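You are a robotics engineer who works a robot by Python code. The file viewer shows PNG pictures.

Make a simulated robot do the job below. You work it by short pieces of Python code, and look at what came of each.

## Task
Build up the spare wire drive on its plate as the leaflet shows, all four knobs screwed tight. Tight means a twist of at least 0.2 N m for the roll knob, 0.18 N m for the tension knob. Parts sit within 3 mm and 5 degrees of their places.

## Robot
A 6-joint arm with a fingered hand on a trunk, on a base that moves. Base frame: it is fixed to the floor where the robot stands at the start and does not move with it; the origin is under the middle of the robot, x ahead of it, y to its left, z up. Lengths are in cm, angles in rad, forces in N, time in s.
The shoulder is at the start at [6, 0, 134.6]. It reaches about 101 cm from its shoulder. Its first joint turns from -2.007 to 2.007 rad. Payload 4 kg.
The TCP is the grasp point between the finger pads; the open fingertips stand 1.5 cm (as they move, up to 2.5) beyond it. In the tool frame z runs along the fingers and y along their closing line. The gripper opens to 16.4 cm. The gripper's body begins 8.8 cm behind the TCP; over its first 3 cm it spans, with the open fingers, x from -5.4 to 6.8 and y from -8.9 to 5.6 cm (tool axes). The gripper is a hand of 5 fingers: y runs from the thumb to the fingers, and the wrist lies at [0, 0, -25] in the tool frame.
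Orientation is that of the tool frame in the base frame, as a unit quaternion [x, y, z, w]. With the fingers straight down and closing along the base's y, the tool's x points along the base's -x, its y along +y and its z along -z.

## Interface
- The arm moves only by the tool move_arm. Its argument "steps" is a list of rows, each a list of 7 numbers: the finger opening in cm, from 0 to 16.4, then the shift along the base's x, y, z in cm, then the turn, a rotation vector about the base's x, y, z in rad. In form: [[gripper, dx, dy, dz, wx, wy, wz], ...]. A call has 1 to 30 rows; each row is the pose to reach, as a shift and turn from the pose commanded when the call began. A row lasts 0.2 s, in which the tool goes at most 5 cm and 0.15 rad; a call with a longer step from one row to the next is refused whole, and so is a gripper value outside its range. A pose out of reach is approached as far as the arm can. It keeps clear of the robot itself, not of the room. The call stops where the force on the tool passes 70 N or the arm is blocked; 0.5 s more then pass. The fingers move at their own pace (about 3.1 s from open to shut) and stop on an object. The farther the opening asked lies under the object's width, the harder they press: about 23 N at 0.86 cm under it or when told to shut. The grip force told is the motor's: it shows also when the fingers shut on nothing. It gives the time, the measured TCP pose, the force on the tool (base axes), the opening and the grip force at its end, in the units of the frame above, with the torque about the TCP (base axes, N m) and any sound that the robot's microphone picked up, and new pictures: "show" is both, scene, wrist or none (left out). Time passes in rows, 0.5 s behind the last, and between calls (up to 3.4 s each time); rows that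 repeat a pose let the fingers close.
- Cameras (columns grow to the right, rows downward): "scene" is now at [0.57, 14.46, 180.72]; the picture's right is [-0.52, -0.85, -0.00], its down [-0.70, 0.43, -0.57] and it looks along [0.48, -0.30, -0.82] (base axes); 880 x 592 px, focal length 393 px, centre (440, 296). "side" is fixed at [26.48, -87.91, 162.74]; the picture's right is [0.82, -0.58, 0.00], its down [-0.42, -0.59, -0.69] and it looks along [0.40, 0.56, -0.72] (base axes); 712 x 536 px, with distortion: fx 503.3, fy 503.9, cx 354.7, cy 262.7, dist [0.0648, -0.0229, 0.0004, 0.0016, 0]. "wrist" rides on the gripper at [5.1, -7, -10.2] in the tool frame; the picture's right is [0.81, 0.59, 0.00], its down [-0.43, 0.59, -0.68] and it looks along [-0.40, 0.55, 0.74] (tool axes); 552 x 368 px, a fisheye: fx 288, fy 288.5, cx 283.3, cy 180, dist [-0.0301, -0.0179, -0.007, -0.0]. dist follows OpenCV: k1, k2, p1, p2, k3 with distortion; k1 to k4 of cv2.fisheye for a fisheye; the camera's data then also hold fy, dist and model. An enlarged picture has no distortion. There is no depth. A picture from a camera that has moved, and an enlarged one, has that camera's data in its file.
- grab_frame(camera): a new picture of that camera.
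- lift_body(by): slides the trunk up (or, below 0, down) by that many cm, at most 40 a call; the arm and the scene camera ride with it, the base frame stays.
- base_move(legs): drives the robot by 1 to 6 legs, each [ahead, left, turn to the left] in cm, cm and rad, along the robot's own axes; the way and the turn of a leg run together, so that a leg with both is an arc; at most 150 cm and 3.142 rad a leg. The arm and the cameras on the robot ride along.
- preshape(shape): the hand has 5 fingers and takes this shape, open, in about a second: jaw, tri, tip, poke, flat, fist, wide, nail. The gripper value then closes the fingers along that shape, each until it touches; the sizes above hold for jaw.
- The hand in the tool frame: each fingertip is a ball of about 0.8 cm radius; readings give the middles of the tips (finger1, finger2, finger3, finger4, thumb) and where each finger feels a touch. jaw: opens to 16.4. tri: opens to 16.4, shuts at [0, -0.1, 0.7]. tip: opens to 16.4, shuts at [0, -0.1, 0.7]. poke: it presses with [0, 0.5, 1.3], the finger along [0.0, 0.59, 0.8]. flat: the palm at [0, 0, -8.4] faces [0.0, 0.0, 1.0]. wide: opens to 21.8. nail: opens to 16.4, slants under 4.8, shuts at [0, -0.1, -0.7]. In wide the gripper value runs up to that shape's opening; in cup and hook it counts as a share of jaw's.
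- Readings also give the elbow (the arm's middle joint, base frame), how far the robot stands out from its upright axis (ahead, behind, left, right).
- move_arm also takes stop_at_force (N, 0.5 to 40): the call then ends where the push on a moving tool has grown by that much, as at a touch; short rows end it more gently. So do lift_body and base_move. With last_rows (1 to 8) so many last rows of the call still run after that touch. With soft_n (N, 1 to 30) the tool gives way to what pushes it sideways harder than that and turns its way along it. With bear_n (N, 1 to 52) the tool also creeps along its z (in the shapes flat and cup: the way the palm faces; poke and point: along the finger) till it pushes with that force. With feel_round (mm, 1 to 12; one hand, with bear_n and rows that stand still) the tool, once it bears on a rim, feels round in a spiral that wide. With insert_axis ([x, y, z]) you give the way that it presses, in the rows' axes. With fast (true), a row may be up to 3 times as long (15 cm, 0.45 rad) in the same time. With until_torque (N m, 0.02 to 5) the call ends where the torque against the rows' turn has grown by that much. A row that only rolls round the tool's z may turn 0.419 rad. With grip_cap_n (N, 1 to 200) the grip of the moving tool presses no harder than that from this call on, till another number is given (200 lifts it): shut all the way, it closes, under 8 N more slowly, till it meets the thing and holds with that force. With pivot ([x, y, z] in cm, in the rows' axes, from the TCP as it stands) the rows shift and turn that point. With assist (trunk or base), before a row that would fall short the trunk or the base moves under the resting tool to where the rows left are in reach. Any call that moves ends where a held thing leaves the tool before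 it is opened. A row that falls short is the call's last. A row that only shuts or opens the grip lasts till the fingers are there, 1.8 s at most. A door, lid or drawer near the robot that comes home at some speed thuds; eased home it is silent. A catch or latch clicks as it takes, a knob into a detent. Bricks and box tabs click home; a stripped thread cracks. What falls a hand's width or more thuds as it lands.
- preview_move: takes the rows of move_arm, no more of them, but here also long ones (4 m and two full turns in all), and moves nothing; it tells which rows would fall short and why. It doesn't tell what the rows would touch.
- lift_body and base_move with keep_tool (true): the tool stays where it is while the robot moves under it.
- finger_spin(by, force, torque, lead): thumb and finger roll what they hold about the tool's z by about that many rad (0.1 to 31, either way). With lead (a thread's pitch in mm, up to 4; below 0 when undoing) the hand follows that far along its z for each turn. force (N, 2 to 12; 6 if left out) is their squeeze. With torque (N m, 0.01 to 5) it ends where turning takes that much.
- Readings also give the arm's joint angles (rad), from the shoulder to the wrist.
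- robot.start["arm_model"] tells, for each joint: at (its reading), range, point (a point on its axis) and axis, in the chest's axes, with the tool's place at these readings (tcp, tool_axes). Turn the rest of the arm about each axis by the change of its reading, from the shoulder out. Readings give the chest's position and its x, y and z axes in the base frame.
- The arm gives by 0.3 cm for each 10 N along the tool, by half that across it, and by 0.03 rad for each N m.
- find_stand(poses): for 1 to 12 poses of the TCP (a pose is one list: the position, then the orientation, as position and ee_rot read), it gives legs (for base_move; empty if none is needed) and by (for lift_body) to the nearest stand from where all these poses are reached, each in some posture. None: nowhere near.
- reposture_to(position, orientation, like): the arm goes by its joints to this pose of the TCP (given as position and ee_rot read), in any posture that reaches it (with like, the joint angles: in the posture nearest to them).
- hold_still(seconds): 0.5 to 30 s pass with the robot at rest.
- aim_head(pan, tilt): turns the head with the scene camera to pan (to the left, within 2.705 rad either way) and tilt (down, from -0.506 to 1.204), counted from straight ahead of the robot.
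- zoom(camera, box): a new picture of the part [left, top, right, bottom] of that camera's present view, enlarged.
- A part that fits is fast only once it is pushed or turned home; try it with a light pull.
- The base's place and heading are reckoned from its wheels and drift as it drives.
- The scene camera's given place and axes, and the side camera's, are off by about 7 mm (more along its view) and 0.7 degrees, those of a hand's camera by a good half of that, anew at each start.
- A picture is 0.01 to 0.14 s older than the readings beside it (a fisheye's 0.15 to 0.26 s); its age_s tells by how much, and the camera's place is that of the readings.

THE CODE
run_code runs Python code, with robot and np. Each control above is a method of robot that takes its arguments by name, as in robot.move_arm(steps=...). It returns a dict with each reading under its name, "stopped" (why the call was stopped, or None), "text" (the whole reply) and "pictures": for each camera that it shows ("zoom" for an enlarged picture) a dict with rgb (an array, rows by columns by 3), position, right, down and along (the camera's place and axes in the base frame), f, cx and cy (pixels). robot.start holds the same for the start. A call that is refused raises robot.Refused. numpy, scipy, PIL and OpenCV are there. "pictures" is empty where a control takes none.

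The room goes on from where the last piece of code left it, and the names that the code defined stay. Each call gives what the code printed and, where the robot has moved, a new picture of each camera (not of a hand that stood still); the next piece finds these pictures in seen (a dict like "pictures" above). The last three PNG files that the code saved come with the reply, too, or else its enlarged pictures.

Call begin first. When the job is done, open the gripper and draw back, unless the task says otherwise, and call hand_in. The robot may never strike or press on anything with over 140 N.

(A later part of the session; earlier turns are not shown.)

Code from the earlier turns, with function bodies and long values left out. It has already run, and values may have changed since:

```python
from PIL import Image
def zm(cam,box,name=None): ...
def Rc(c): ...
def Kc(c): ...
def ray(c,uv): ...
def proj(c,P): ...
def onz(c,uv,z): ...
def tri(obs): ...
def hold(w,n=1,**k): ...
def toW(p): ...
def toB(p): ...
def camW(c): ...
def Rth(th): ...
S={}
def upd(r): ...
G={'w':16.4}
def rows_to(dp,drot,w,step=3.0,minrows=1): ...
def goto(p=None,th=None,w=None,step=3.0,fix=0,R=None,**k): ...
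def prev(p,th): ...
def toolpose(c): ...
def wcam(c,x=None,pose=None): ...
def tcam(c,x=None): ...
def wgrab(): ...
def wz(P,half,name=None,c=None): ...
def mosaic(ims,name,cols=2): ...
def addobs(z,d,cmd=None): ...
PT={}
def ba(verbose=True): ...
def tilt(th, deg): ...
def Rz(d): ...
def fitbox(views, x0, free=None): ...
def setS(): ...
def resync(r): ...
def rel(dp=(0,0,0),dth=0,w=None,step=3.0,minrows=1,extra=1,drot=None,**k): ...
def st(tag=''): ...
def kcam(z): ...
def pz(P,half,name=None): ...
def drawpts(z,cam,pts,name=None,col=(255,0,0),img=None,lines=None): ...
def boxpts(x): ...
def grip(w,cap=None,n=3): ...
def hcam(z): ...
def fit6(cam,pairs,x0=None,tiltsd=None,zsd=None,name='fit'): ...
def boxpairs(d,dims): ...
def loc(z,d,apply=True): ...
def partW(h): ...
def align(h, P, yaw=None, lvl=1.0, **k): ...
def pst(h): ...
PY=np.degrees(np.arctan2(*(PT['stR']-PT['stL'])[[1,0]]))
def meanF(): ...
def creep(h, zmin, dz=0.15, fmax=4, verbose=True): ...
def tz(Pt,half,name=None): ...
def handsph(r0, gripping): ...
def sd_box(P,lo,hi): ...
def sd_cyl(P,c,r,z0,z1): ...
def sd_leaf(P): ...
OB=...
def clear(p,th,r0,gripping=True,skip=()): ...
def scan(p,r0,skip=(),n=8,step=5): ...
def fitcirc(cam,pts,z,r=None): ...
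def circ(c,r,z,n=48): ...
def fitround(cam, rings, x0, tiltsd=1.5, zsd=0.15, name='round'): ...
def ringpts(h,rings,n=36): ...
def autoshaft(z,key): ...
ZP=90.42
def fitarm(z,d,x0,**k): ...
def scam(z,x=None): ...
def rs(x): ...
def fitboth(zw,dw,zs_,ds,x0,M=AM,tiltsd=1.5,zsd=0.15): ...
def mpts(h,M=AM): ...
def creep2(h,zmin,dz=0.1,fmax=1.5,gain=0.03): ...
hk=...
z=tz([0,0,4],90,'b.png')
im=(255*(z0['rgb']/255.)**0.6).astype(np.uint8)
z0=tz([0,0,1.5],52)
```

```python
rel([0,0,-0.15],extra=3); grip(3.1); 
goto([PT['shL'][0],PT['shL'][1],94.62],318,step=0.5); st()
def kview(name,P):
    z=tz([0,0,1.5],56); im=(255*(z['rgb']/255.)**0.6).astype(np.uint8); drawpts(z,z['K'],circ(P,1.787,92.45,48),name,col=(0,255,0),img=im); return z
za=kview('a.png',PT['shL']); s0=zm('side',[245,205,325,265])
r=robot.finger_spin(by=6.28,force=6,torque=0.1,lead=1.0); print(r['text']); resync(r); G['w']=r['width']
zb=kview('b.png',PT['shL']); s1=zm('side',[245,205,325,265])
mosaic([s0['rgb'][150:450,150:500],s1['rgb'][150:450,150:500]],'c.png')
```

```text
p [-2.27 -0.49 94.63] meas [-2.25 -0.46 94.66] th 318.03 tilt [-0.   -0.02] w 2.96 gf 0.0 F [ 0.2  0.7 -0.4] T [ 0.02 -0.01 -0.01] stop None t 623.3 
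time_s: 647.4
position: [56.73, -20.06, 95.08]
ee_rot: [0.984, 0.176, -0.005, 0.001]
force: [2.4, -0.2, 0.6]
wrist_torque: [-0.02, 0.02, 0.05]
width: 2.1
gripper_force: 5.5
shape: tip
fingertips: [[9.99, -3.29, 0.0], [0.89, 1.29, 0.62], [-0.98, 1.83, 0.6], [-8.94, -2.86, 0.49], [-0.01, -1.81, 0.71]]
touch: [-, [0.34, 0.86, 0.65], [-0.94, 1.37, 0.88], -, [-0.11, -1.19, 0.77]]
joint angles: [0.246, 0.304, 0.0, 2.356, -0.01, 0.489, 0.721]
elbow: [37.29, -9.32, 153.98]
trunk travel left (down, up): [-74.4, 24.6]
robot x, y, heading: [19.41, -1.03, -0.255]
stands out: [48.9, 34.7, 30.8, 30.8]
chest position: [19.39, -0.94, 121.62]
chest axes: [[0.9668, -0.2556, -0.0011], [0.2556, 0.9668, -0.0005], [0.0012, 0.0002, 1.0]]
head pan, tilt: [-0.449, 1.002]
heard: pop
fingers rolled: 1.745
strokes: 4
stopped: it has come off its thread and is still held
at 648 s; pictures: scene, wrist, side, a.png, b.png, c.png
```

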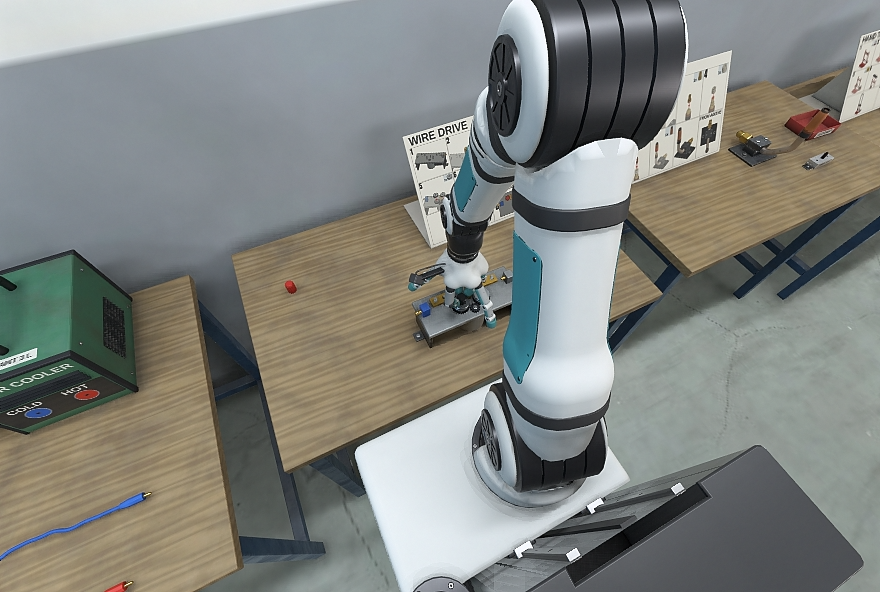

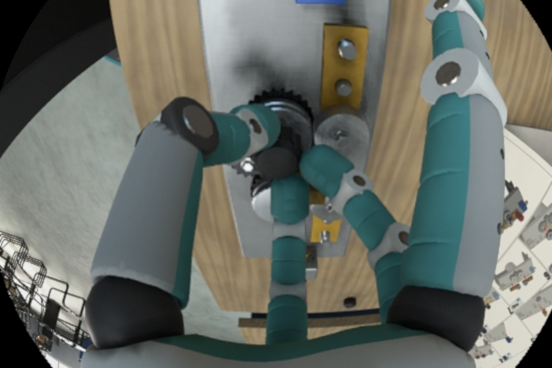

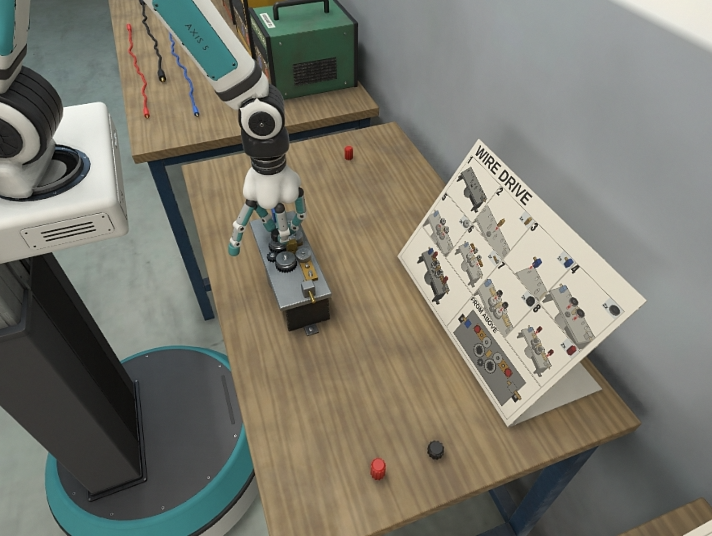

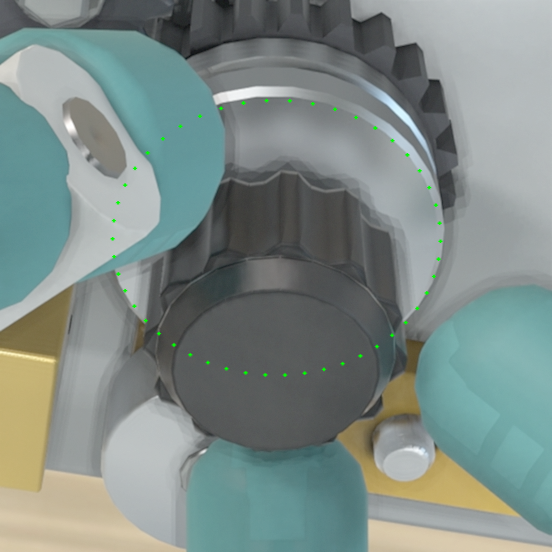

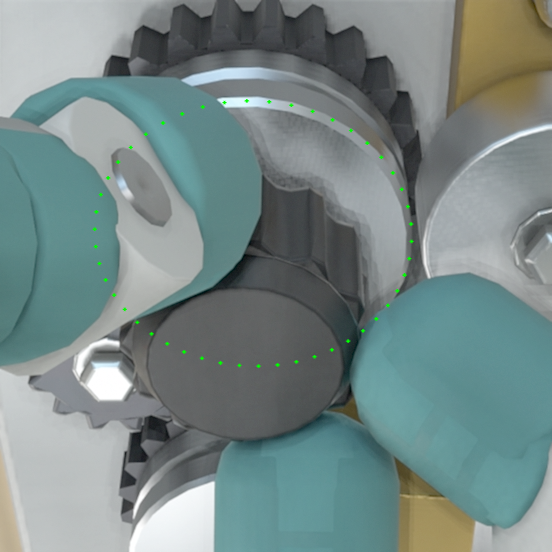

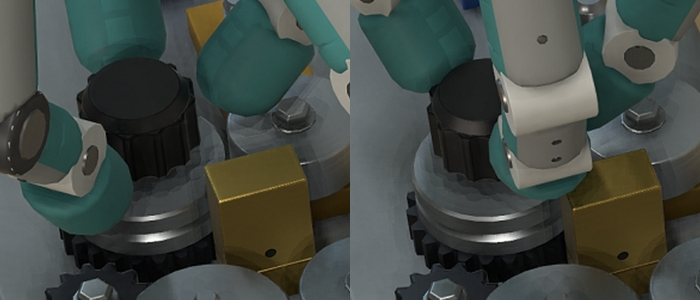

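```python
st()
s2=zm('side',[255,205,325,265],'a.png')
z=tz([0,1,1.5],85); Image.fromarray((255*(z['rgb']/255.)**0.7).astype(np.uint8)).save('b.png')
c=camW(seen['scene']); uv=proj(c,[-1,0.5,93]); zm('scene',[uv[0]-50,uv[1]-35,uv[0]+50,uv[1]+35],'c.png')
mc=(PT['mF']+PT['mB'])/2
print([proj(scam(s2),p).round().tolist() for p in boxpts(np.array([mc[0],mc[1],ZP,PY,1.18,1.94,3.37]))])
```

```text
p [-2.52 -0.21 95.08] meas [-2.52 -0.21 95.08] th 214.81 tilt [ 0.34 -0.47] w 2.1 gf 5.5 F [-0.4  2.4  0.6] T [-0.01 -0.02  0.05] stop it has come off its thread and is still held t 647.4 {'touch': [None, [0.34, 0.86, 0.65], [-0.94, 1.37, 0.88], None, [-0.11, -1.19, 0.77]], 'heard': 'pop', 'fingers rolled': 1.745, 'strokes': 4}
[[327.0, 426.0], [310.0, 317.0], [410.0, 404.0], [396.0, 295.0], [341.0, 462.0], [325.0, 353.0], [425.0, 439.0], [412.0, 330.0]]
at 648 s; pictures: scene, wrist, side, a.png, b.png, c.png
```

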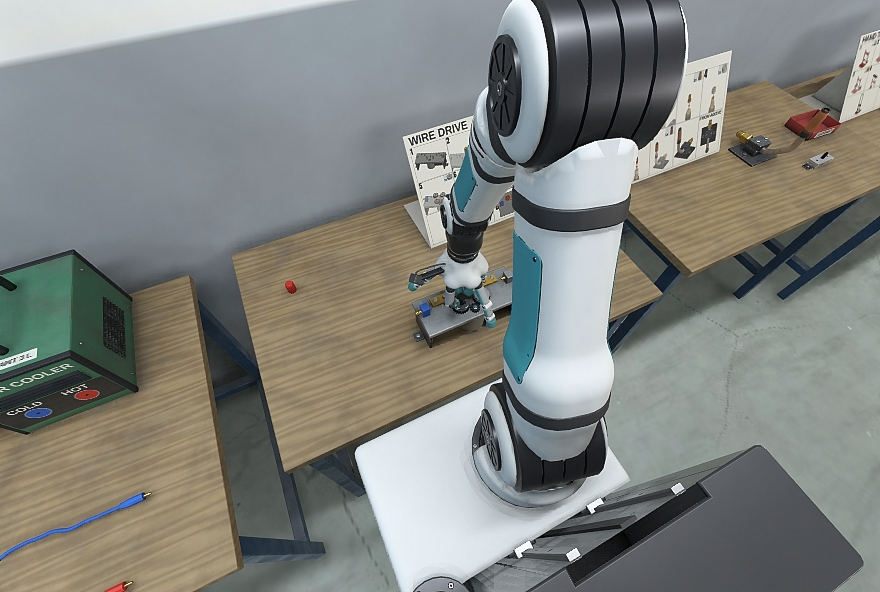

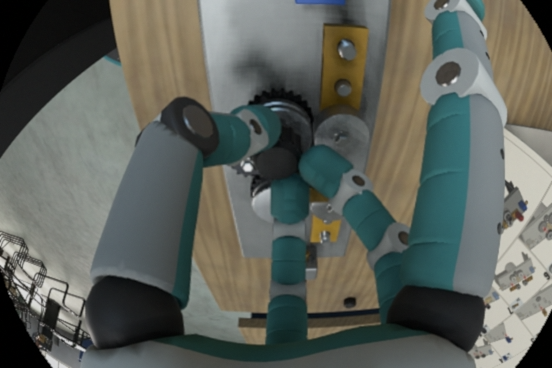

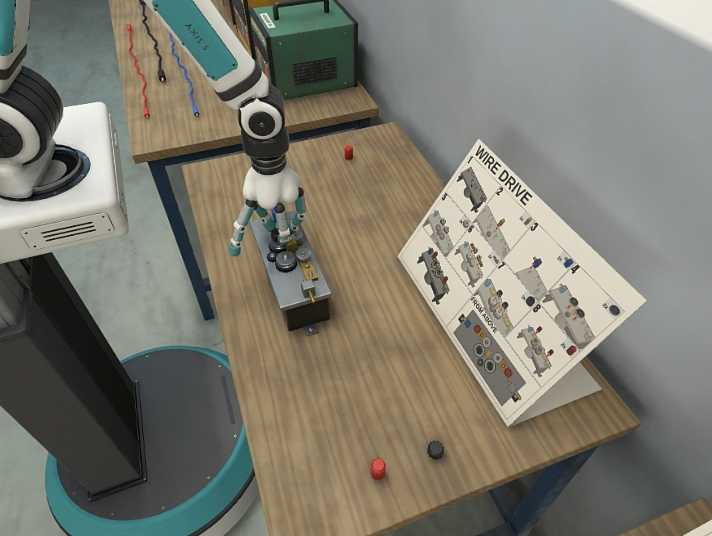

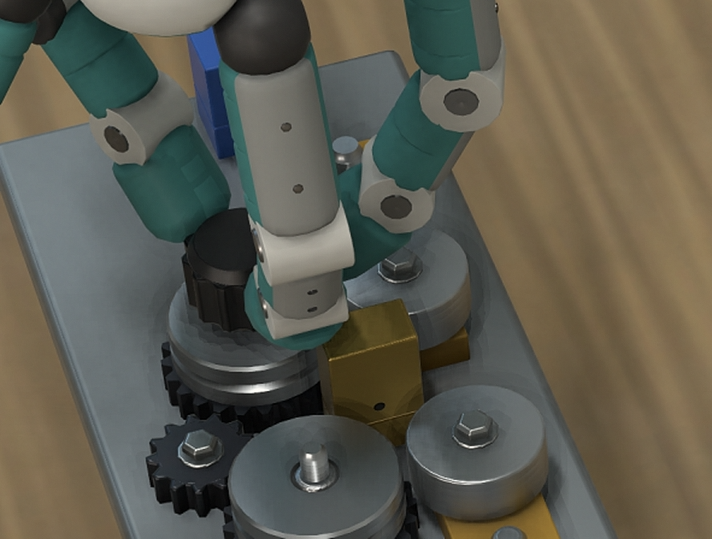

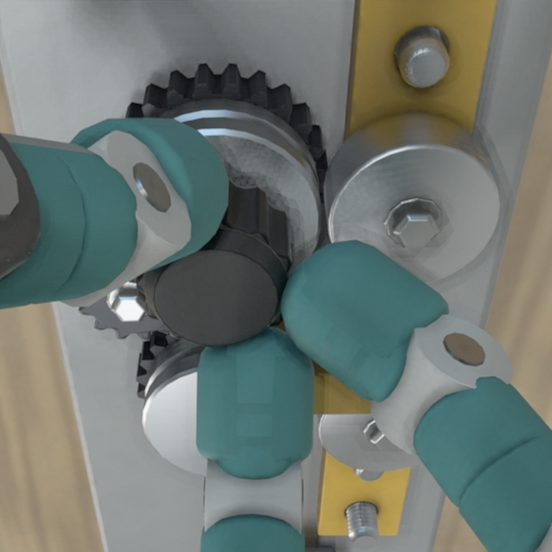

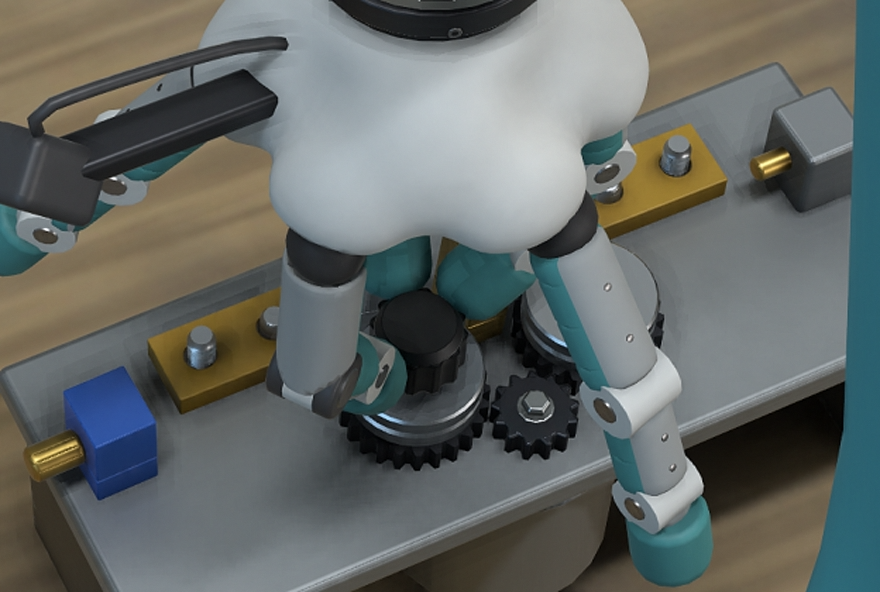

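```python
loc(z,dict(hex=(128,303),pvL=(424,67)),apply=True)
for zz in(94.4,94.6,94.8,95.0): print(zz,fitcirc(kcam(z),[(155,297),(277,297),(216,250),(216,346)],zz))
print('shaft',PT['shL'])
print('before',[fitcirc(za['K'],[(174,370),(378,370),(277,292),(276,448)],zz) for zz in(94.6,94.7)])
for zz in(94.4,94.6,94.8): print(zz,proj(scam(s2),circ(PT['shL'],.98,zz,4)).round().tolist())
```

```text
loc dp [-0.041  0.087  0.1  ] deg [-0.054 -0.063  0.146] rms 1.14
94.4 [-2.006 -0.467  1.015  0.01 ]
94.6 [-2.171 -0.455  0.996  0.01 ]
94.8 [-2.337 -0.443  0.977  0.01 ]
95.0 [-2.503 -0.431  0.958  0.01 ]
shaft [-2.269 -0.496 93.265]
before [array([-2.271, -0.493,  0.988,  0.006]), array([-2.254, -0.574,  0.978,  0.006])]
94.4 [[252.0, 274.0], [283.0, 234.0], [228.0, 217.0], [196.0, 256.0]]
94.6 [[251.0, 267.0], [282.0, 227.0], [227.0, 210.0], [195.0, 250.0]]
94.8 [[250.0, 261.0], [281.0, 220.0], [226.0, 203.0], [194.0, 243.0]]
at 648 s; pictures: none, as the robot has not moved
```

```python
rel([0.1,-0.15,0.15],w=2.9,minrows=3,extra=3); st()
rel([0,0,3.5],step=0.7); st()
goto([-1,0,100],300,w=7)
z=pz([-0.7,0.5,92.5],55); Image.fromarray((255*(z['rgb']/255.)**0.75).astype(np.uint8)).save('a.png')
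s3=zm('side',[255,205,325,265]); drawpts(s3,scam(s3),boxpts(np.array([mc[0],mc[1],ZP,PY,1.18,1.94,3.37])),'b.png')
print({k:proj(z['K'],PT[k]).round(1).tolist() for k in('hex','shR','pvL')})
```

```text
p [-2.46 -0.27 95.33] meas [-2.44 -0.17 95.33] th 214.95 tilt [ 0.41 -0.53] w 2.98 gf 0.1 F [-1.6 -0.2  2.6] T [ 0.03 -0.07 -0.03] stop None t 650.6 {'mean force': [-1.2, -0.1, 1.0], 'touch': [None, None, [-0.87, 2.46, 1.37], None, None]}
 p [-2.46 -0.27 98.83] meas [-2.5  -0.17 98.89] th 214.94 tilt [ 0.4  -0.52] w 2.97 gf 0.0 F [-1.   0.8 -0.7] T [-0.    0.01 -0.01] stop None t 652.2 
{'hex': [171.2, 77.8], 'shR': [-4.0, 283.4], 'pvL': [541.0, 390.6]}
at 656 s; pictures: scene, wrist, side, a.png, b.png
```

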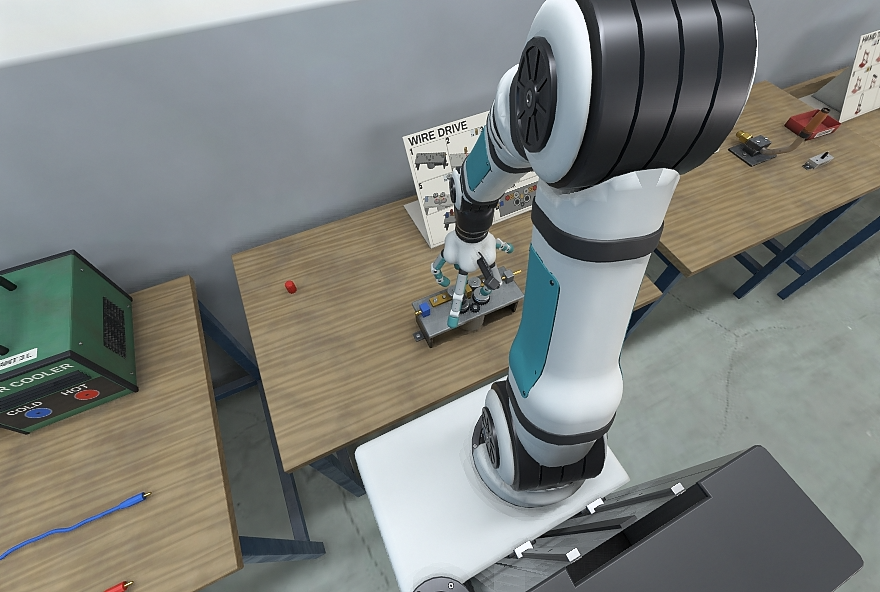

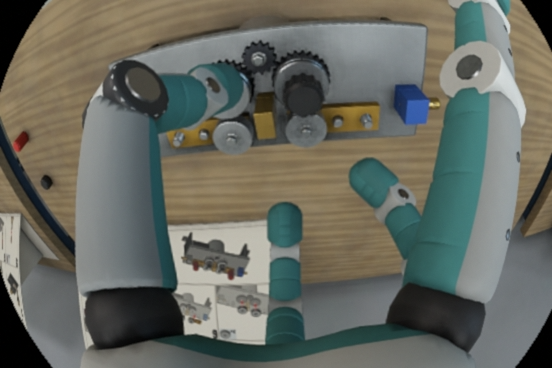

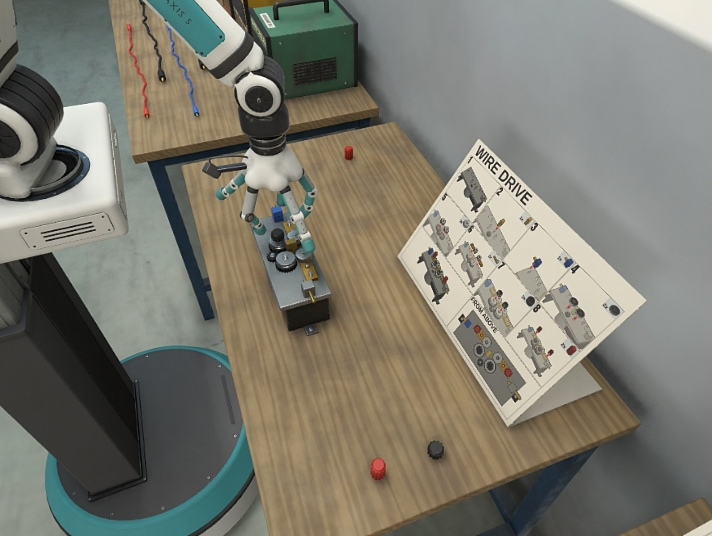

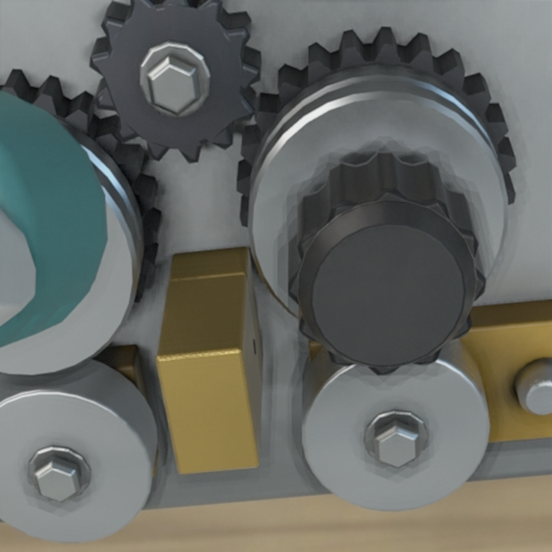

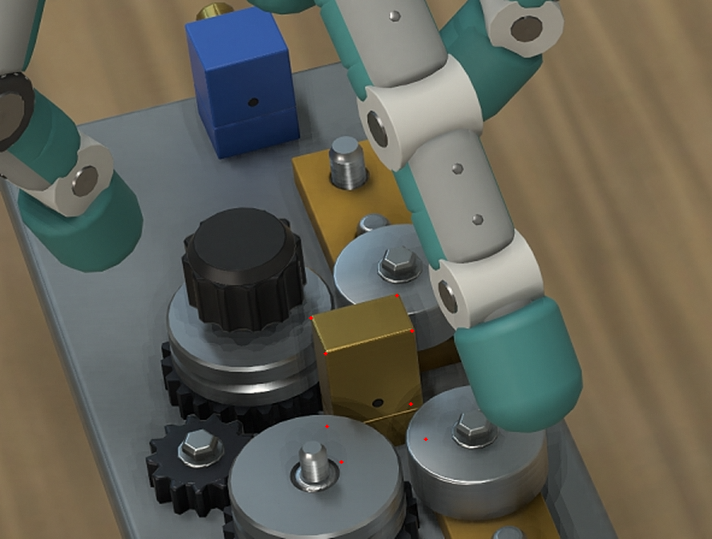

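```python
loc(z,dict(hex=(170,87),pvL=(540,396)))
print([fitcirc(kcam(z),[(313,293),(464,293),(388,223),(388,367)],zz) for zz in(94.5,94.7)])
OB['kL']=('c',PT['shL'],1.3,ZP+2,94.7)
for th in(270,280,290): print(th,clear([mc[0],mc[1],95.3],th,0.9,skip=['mid']))
goto([mc[0],mc[1]+0.1,99],282,w=0.2,grip_cap_n=6); rel(minrows=4); goto([None,None,95.8],step=1); st(); print(S['r']['fingertips'])
creep(None,94.8,dz=0.1,fmax=8); st()
zm('side',[255,205,325,265],'b.png')
```

```text
loc dp [-0.022 -0.103 -0.018] deg [-0.009  0.03  -0.083] rms 0.45
[array([-2.318, -0.446,  1.007,  0.015]), array([-2.313, -0.548,  0.994,  0.015])]
270 [(0.74, 'kL'), (1.5, 'out')]
280 [(0.73, 'out'), (0.93, 'kL')]
290 [(0.7, 'out'), (0.99, 'kL')]
 p [ 0.46  1.5  95.8 ] meas [ 0.59  1.5  95.81] th 281.99 tilt [0. 0.] w 0.01 gf 6.4 F [0.1 0.8 2.8] T [-0.02  0.06  0.03] stop None t 659.8 {'heard': 'snap'}
[[9.48, -3.18, 0.18], [0.52, 0.28, 1.05], [-0.65, 0.46, 0.95], [-8.96, -2.9, 0.54], [0.03, -0.69, 0.64]]
z 95.70 meas [ 0.58  1.5  95.8 ] F [-0.2 -0.1  4.4] T [ 0.02  0.06 -0.01] w 0.01  
z 95.60 meas [ 0.58  1.52 95.78] F [-0.8  0.3  7.8] T [ 0.03  0.08 -0.01] w 0.01  
z 95.50 meas [ 0.56  1.54 95.77] F [-0.9  0.2  9.7] T [0.04 0.06 0.02] w 0.01  
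 p [ 0.46  1.5  95.5 ] meas [ 0.56  1.54 95.77] th 281.99 tilt [0. 0.] w 0.01 gf 6.3 F [-0.8 -0.3  9.5] T [0.04 0.06 0.02] stop None t 662.6 {'mean force': [-0.9, 0.2, 9.7], 'touch': [None, [0.25, 0.39, 1.42], None, None, None]}
at 663 s; pictures: scene, wrist, side, b.png
```

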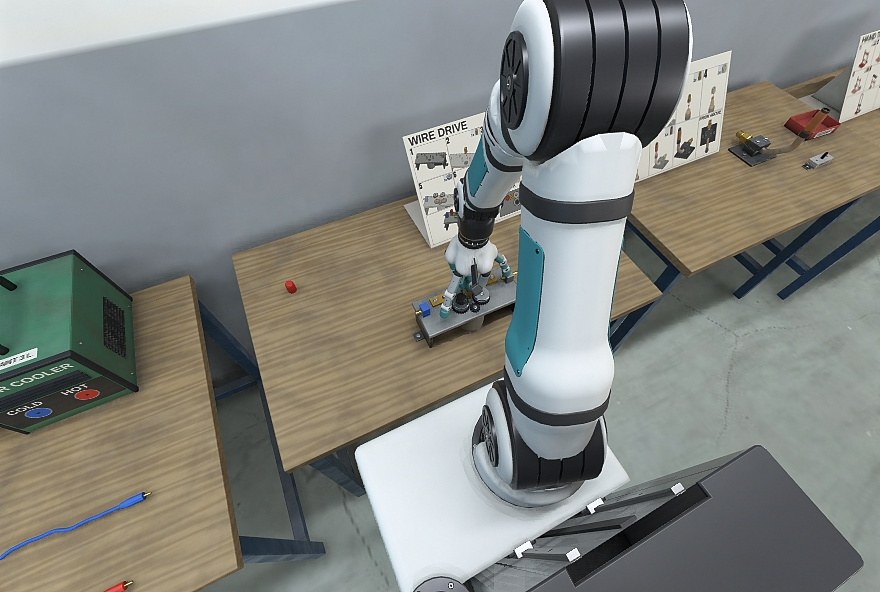

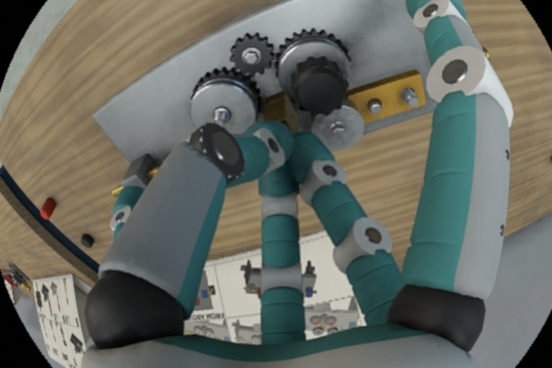

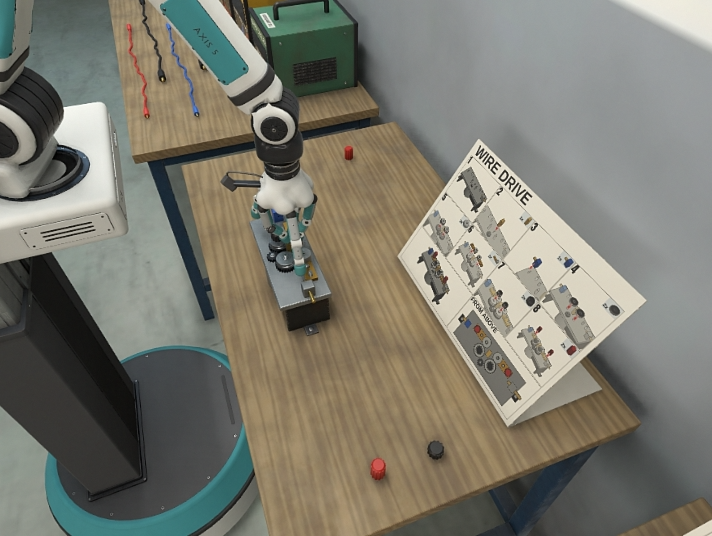

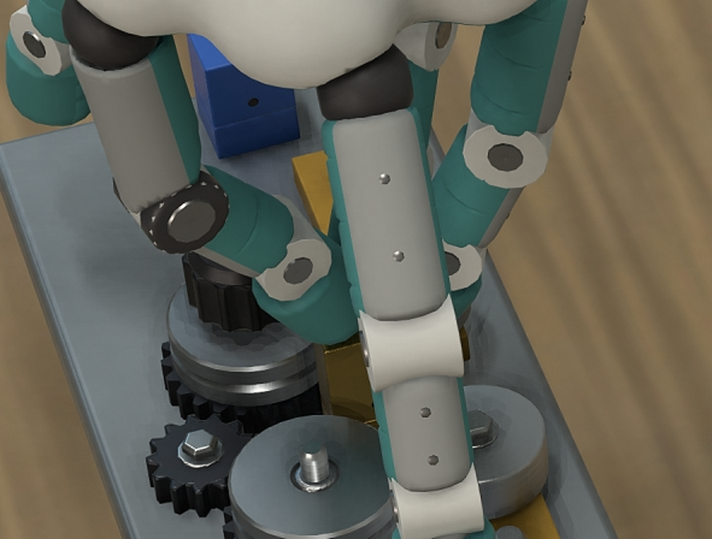

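```python
rel([0,0,3],step=0.7); grip(3.2,cap=10)
OB.pop('kL')
for th in range(275,365,10): print(th,clear([*PT['shL'][:2],94.05],th,2.3,False,skip=['body','rL']),clear([*PT['shL'][:2],94.05],th,1.95,True,skip=['body','rL']))
goto([PT['shL'][0],PT['shL'][1],98.5],320); goto([None,None,94.65],step=0.8); st()
z=tz([0,0,3.5],85); Image.fromarray((255*(z['rgb']/255.)**0.7).astype(np.uint8)).save('a.png')
print({k:proj(z['K'],PT[k]).round(1).tolist() for k in('hex','pvL','stL')})
grip(1.2,cap=10,n=4); st()
rel([0,0,0.15],extra=4); print(meanF()); rel([0,0,-0.15],extra=4); print(meanF())
grip(3.0); st()
```

```text
275 [(-0.09, 'mid'), (0.4, 'aL')] [(0.08, 'mid'), (0.46, 'aL')]
285 [(0.31, 'aL'), (0.32, 'mid')] [(0.36, 'aL'), (0.44, 'mid')]
295 [(0.31, 'aL'), (0.32, 'hL')] [(0.32, 'aL'), (0.57, 'hL')]
305 [(0.24, 'hL'), (0.31, 'aL')] [(0.31, 'aL'), (0.51, 'hL')]
315 [(0.3, 'hL'), (0.31, 'aL')] [(0.32, 'aL'), (0.56, 'hL')]
325 [(0.31, 'aL'), (0.5, 'hL')] [(0.35, 'aL'), (0.71, 'hL')]
335 [(0.38, 'aL'), (0.79, 'hL')] [(0.45, 'aL'), (0.86, 'shLt')]
345 [(0.57, 'aL'), (0.71, 'mid')] [(0.62, 'aL'), (0.64, 'mid')]
355 [(0.31, 'mid'), (0.83, 'aL')] [(0.28, 'mid'), (0.84, 'aL')]
 p [-2.25 -0.48 94.64] meas [-2.13 -0.42 94.59] th 319.98 tilt [-0.01 -0.04] w 3.19 gf 0.1 F [-0.5 -1.5  0. ] T [ 0.    0.02 -0.04] stop None t 668.4 
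{'hex': [146.6, 179.6], 'pvL': [348.3, 471.0], 'stL': [445.6, 505.0]}
 p [-2.25 -0.48 94.64] meas [-2.15 -0.39 94.55] th 319.98 tilt [-0.01 -0.04] w 2.28 gf 8.3 F [-0.8  0.4 -0.1] T [-0.01  0.05  0.01] stop None t 670.8 {'mean force': [-0.6, 0.1, 0.2], 'touch': [None, [0.76, 0.99, 0.62], [-0.74, 1.05, 0.67], None, [0.09, -1.3, 0.55]]}
[-0.089  0.463 -1.82 ]
[0.012 1.191 0.04 ]
 p [-2.22 -0.46 94.61] meas [-2.16 -0.36 94.49] th 319.95 tilt [-0.03 -0.11] w 3.08 gf 0.0 F [-0.9  0.1  0.5] T [0.02 0.01 0.01] stop None t 674.7 {'mean force': [-0.1, 0.6, -0.3]}
at 675 s; pictures: scene, wrist, side, a.png
```

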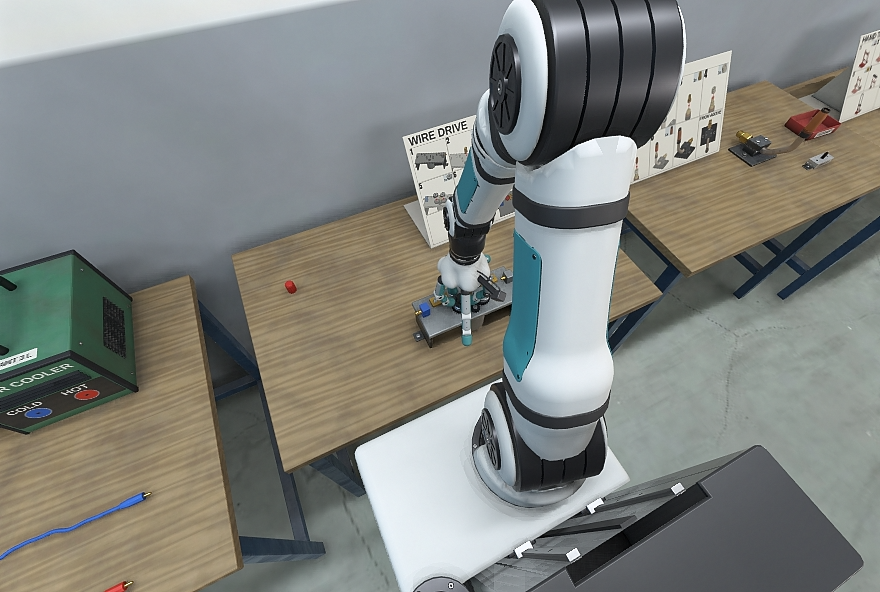

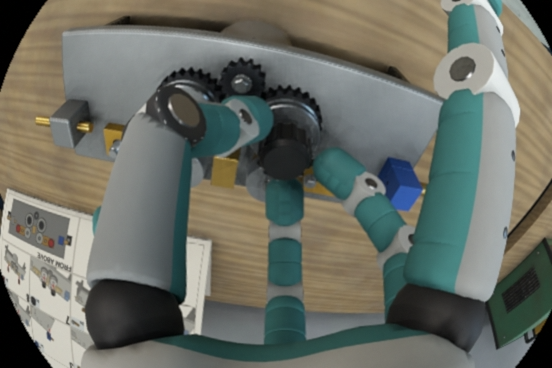

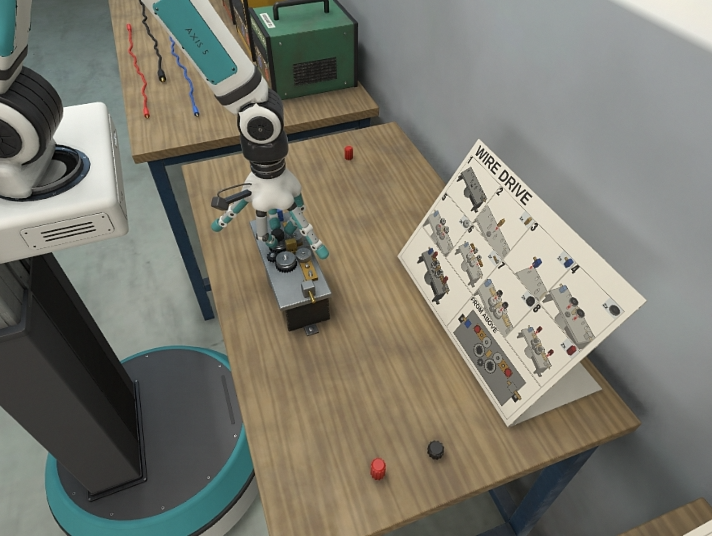

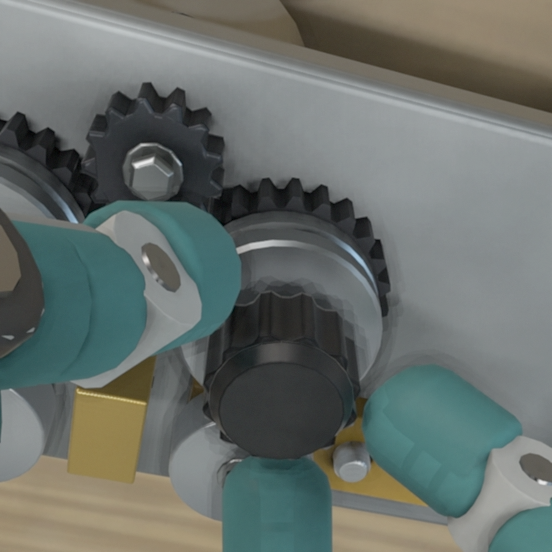

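```python
loc(z,dict(hex=(151,180),pvL=(350,467)))
def ktop(z,P,z0):
    # height of a round top from its picture, given that it is on the axis P
    pass
def turn(dth,dz=0,**k):
    n=int(np.ceil(abs(np.radians(dth))/0.13))
    return rel([0,0,dz],dth=dth,minrows=n,extra=2,**k)
def stroke(hi,lo,wopen,wshut,pitch,tq=0.1,cap=10):
    if abs(S['th']-hi)>0.5:
        r=turn(hi-S['th'],stop_at_force=6)
        if r['stopped']: st('back'); return 'back'
    grip(wshut,cap=cap,n=3); F0=meanF(); w0=S['w']; t0=S['th']
    r=turn(lo-hi,-pitch*(hi-lo)/360,until_torque=tq); F1=meanF()
    print('z %.2f'%S['p'][2],'meas',S['mp'].round(2),'turned %.0f'%(t0-S['th']),'w',w0,S['w'],'gf',r['gripper_force'],'F0',F0.round(1),'F1',F1.round(1),'Tz',S['T'][2].round(2),r.get('heard',''),r['stopped'] or '')
    if r['stopped'] or r.get('heard'): return r['stopped'] or 'heard'
    grip(wopen,n=2)
goto([PT['shL'][0],PT['shL'][1],94.62],320)
s0=zm('side',[255,205,325,265])
for i in range(6):
    if stroke(350,286,3.0,1.2,0.1): break
goto(None,320); st()
z=tz([0,0,3.5],85); Image.fromarray((255*(z['rgb']/255.)**0.7).astype(np.uint8)).save('a.png')
s1=zm('side',[255,205,325,265]); mosaic([s0['rgb'][150:450,100:450],s1['rgb'][150:450,100:450]],'c.png')
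```

```text
loc dp [ 0.063 -0.042  0.143] deg [ 0.04   0.032 -0.032] rms 0.7
z 94.58 meas [-2.16 -0.36 94.43] turned 64 w 2.11 2.04 gf 9.8 F0 [-0.   0.1  0.2] F1 [ 3.  -0.1 -0.2] Tz 0.04  
z 94.54 meas [-2.16 -0.45 94.29] turned 64 w 2.05 2.07 gf 9.5 F0 [ 0.6 -0.   0.1] F1 [ 3.2 -0.6 -0.2] Tz 0.0  
z 94.44 meas [-2.15 -0.36 94.31] turned 64 w 2.06 1.98 gf 10.0 F0 [ 0.9 -0.4  0.5] F1 [ 3.  -0.6 -0.1] Tz 0.04  
z 94.42 meas [-2.18 -0.48 94.4 ] turned 64 w 2.21 2.18 gf 9.5 F0 [0.  0.1 0.1] F1 [0.5 1.9 0.2] Tz 0.0  
z 94.36 meas [-2.29 -0.43 94.26] turned 64 w 2.24 2.22 gf 9.4 F0 [-0.7 -0.7  0.3] F1 [ 1.1  0.7 -0. ] Tz 0.02  
z 94.35 meas [-2.18 -0.37 94.38] turned 64 w 2.33 2.27 gf 10.2 F0 [-0.2 -0.2  0.3] F1 [2.6 0.  0.3] Tz 0.03  
 p [-2.24 -0.44 94.31] meas [-2.26 -0.41 94.19] th 320.08 tilt [0. 0.] w 3.09 gf 0.0 F [ 0.4  1.1 -0.4] T [0.   0.   0.04] stop None t 723.9
at 724 s; pictures: scene, wrist, side, a.png, c.png
```

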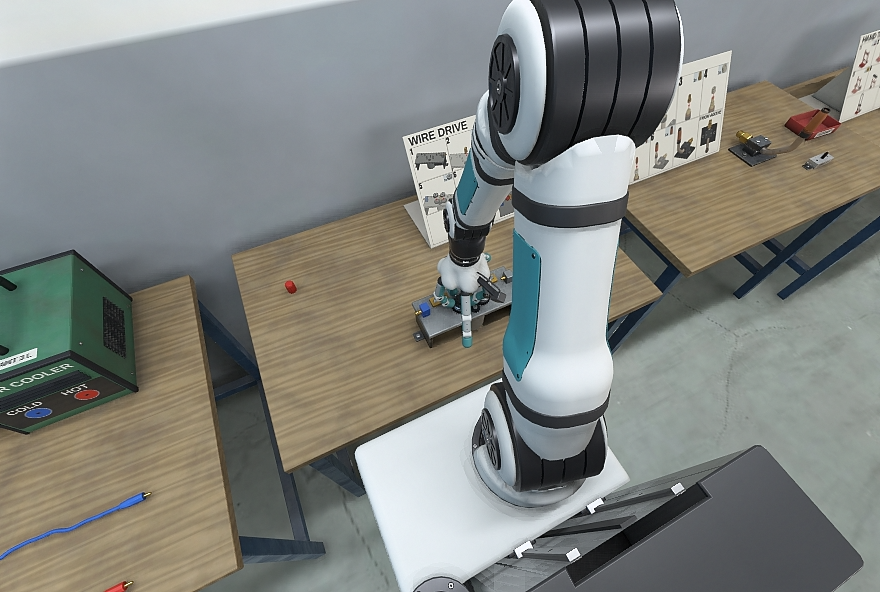

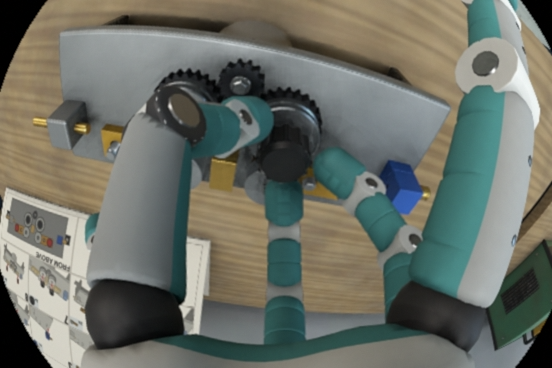

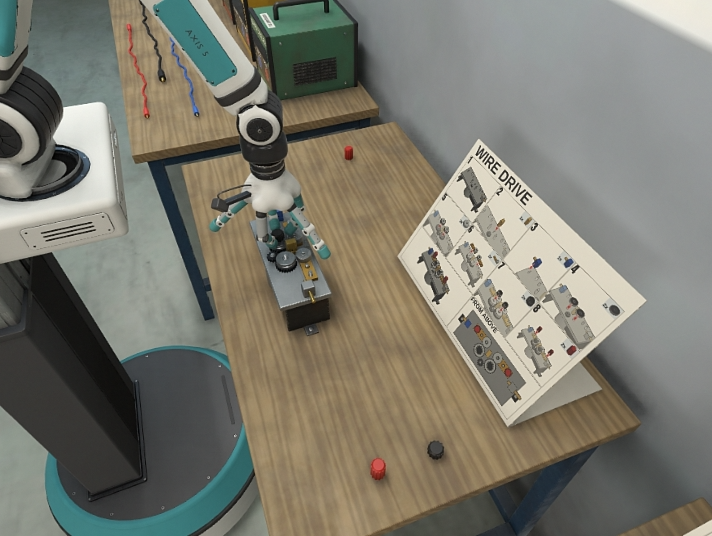

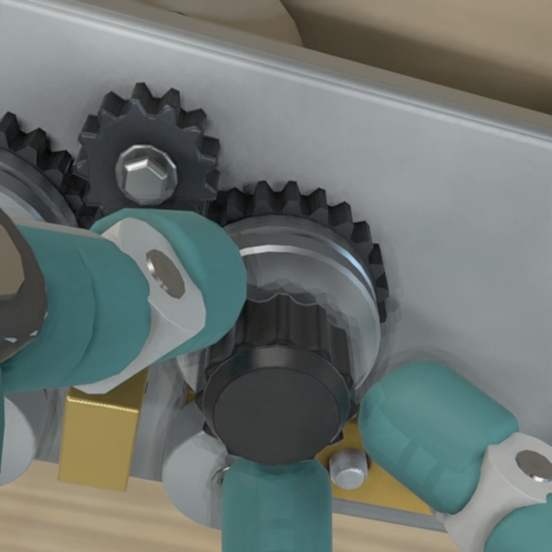

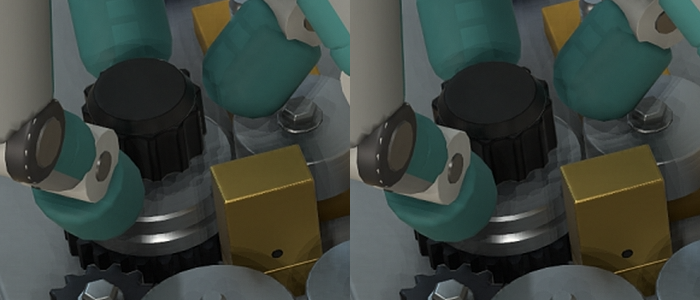

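```python
import inspect
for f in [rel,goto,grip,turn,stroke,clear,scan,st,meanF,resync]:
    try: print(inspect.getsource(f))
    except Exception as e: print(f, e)
print(OB); print(S, G)
z=zm('side',[255,205,325,265],'a')
```

```text
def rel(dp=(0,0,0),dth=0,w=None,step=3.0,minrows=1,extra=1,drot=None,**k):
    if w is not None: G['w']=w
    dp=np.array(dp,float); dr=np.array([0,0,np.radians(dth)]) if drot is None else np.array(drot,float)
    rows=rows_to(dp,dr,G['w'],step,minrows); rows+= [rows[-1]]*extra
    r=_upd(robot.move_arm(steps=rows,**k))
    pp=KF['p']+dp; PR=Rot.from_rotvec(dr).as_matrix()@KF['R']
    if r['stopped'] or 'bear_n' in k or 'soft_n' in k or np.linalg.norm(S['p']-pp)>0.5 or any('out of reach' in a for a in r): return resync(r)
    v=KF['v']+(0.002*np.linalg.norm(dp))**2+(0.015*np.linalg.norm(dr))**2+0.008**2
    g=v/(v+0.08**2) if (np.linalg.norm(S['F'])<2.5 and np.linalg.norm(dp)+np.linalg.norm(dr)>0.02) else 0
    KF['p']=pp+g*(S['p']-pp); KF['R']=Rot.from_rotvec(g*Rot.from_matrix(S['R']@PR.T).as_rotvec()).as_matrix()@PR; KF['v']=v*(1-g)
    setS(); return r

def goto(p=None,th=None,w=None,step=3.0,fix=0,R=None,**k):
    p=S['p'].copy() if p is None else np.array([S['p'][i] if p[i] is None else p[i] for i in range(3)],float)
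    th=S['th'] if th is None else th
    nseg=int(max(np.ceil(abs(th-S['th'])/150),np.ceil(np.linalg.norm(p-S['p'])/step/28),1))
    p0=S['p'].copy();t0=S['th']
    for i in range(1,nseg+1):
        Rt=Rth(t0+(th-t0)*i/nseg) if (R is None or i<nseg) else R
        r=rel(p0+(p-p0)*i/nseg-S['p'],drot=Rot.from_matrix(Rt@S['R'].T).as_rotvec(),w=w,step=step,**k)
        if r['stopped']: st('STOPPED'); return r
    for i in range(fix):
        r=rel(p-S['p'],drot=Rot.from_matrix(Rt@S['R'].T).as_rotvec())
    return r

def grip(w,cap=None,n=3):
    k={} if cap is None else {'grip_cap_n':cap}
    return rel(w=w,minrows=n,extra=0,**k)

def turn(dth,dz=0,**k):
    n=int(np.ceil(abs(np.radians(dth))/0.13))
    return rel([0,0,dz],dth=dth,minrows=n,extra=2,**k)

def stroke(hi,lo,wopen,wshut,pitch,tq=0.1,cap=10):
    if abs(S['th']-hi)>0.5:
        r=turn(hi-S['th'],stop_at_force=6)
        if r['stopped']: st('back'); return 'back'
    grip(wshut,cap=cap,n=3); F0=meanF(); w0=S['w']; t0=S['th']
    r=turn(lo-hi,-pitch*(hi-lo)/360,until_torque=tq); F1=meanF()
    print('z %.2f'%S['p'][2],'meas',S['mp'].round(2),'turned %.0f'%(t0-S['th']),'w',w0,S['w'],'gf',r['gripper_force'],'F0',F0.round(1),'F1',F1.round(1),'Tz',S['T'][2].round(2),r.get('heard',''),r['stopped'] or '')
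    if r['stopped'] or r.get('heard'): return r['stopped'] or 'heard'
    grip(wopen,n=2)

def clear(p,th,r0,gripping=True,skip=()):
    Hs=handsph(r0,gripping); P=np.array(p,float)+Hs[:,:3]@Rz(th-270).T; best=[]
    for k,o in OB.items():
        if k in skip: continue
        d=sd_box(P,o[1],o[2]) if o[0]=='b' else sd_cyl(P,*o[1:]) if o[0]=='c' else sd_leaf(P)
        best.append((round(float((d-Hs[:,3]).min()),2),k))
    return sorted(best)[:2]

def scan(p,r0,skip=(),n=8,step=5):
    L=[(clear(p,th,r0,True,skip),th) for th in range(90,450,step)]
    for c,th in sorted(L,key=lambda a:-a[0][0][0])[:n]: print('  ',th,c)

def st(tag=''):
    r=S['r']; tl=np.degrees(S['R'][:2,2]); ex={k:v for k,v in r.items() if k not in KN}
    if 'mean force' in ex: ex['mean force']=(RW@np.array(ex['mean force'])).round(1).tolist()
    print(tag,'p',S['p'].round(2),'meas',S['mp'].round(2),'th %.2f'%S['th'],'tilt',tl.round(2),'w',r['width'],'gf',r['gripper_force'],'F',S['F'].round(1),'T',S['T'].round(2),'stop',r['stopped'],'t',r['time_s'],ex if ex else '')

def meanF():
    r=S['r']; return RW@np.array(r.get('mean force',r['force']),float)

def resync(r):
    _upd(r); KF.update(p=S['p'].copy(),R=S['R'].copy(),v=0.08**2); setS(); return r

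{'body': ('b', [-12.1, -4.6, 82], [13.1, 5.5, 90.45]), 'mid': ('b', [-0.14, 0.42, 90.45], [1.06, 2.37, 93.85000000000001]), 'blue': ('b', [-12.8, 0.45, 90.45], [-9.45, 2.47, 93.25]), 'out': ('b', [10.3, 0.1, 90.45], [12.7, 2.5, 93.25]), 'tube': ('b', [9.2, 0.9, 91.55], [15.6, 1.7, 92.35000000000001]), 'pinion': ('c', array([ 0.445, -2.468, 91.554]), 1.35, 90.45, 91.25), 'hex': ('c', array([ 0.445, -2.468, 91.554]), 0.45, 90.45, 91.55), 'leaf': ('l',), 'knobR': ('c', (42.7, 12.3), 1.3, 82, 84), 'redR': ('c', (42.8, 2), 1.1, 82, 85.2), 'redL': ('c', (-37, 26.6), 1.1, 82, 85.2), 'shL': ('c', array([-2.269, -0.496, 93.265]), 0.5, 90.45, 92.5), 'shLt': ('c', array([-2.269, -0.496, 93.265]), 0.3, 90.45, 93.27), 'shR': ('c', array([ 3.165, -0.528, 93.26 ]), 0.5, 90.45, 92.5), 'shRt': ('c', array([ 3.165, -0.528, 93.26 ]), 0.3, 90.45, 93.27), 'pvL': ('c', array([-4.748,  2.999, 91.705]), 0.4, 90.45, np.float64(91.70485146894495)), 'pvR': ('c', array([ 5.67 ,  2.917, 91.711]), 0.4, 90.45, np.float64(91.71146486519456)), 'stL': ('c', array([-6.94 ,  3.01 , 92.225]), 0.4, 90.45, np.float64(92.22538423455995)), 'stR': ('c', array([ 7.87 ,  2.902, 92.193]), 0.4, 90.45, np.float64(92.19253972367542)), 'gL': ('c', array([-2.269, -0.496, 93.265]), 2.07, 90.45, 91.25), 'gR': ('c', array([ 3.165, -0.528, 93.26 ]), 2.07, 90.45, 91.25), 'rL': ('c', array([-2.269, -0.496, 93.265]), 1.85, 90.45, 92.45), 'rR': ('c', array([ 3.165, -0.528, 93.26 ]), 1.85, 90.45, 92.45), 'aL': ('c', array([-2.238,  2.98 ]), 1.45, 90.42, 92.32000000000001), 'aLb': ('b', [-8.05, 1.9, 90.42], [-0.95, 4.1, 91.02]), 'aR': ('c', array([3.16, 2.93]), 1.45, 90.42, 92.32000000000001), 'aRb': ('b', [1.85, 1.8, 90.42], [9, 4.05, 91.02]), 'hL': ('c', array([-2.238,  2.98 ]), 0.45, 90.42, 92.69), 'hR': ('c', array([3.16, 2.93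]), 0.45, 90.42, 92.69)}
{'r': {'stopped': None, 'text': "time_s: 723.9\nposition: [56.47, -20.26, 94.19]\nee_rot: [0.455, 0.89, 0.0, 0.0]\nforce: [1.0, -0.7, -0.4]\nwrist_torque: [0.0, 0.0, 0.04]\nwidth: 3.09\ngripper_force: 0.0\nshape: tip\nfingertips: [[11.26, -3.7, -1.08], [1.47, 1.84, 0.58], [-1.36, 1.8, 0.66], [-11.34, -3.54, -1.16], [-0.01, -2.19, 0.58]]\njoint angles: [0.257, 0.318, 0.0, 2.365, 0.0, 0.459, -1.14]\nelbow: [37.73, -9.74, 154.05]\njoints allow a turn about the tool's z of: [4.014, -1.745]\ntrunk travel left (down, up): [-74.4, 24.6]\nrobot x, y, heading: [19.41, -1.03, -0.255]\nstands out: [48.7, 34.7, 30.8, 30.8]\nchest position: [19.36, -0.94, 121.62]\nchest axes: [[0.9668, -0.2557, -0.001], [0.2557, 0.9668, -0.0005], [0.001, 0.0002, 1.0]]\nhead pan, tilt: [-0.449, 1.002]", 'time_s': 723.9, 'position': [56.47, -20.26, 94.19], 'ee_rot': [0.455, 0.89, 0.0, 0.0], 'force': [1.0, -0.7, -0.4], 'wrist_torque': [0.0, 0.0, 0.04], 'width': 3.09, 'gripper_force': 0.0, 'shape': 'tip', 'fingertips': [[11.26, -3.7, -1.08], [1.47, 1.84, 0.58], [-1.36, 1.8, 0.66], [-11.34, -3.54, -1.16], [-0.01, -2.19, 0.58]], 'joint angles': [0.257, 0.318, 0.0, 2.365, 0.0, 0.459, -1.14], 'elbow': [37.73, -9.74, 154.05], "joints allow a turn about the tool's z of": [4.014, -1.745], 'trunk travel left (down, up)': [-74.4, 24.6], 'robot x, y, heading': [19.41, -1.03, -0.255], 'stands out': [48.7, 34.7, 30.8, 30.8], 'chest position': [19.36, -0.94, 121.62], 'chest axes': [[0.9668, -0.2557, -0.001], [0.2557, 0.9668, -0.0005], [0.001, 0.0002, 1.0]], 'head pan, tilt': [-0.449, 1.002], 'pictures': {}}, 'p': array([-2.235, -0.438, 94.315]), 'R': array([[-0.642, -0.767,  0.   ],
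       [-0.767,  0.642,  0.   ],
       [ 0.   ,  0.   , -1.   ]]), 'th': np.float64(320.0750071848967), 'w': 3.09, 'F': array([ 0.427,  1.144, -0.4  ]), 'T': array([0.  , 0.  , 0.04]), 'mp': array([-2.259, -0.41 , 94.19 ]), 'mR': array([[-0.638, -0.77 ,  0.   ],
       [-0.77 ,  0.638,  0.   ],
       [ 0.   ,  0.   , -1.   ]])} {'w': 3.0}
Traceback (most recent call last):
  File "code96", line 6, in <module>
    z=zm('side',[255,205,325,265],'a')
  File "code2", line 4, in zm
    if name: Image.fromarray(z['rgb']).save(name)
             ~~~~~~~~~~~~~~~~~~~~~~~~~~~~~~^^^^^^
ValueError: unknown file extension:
at 724 s; pictures: 850_zoom.png
```

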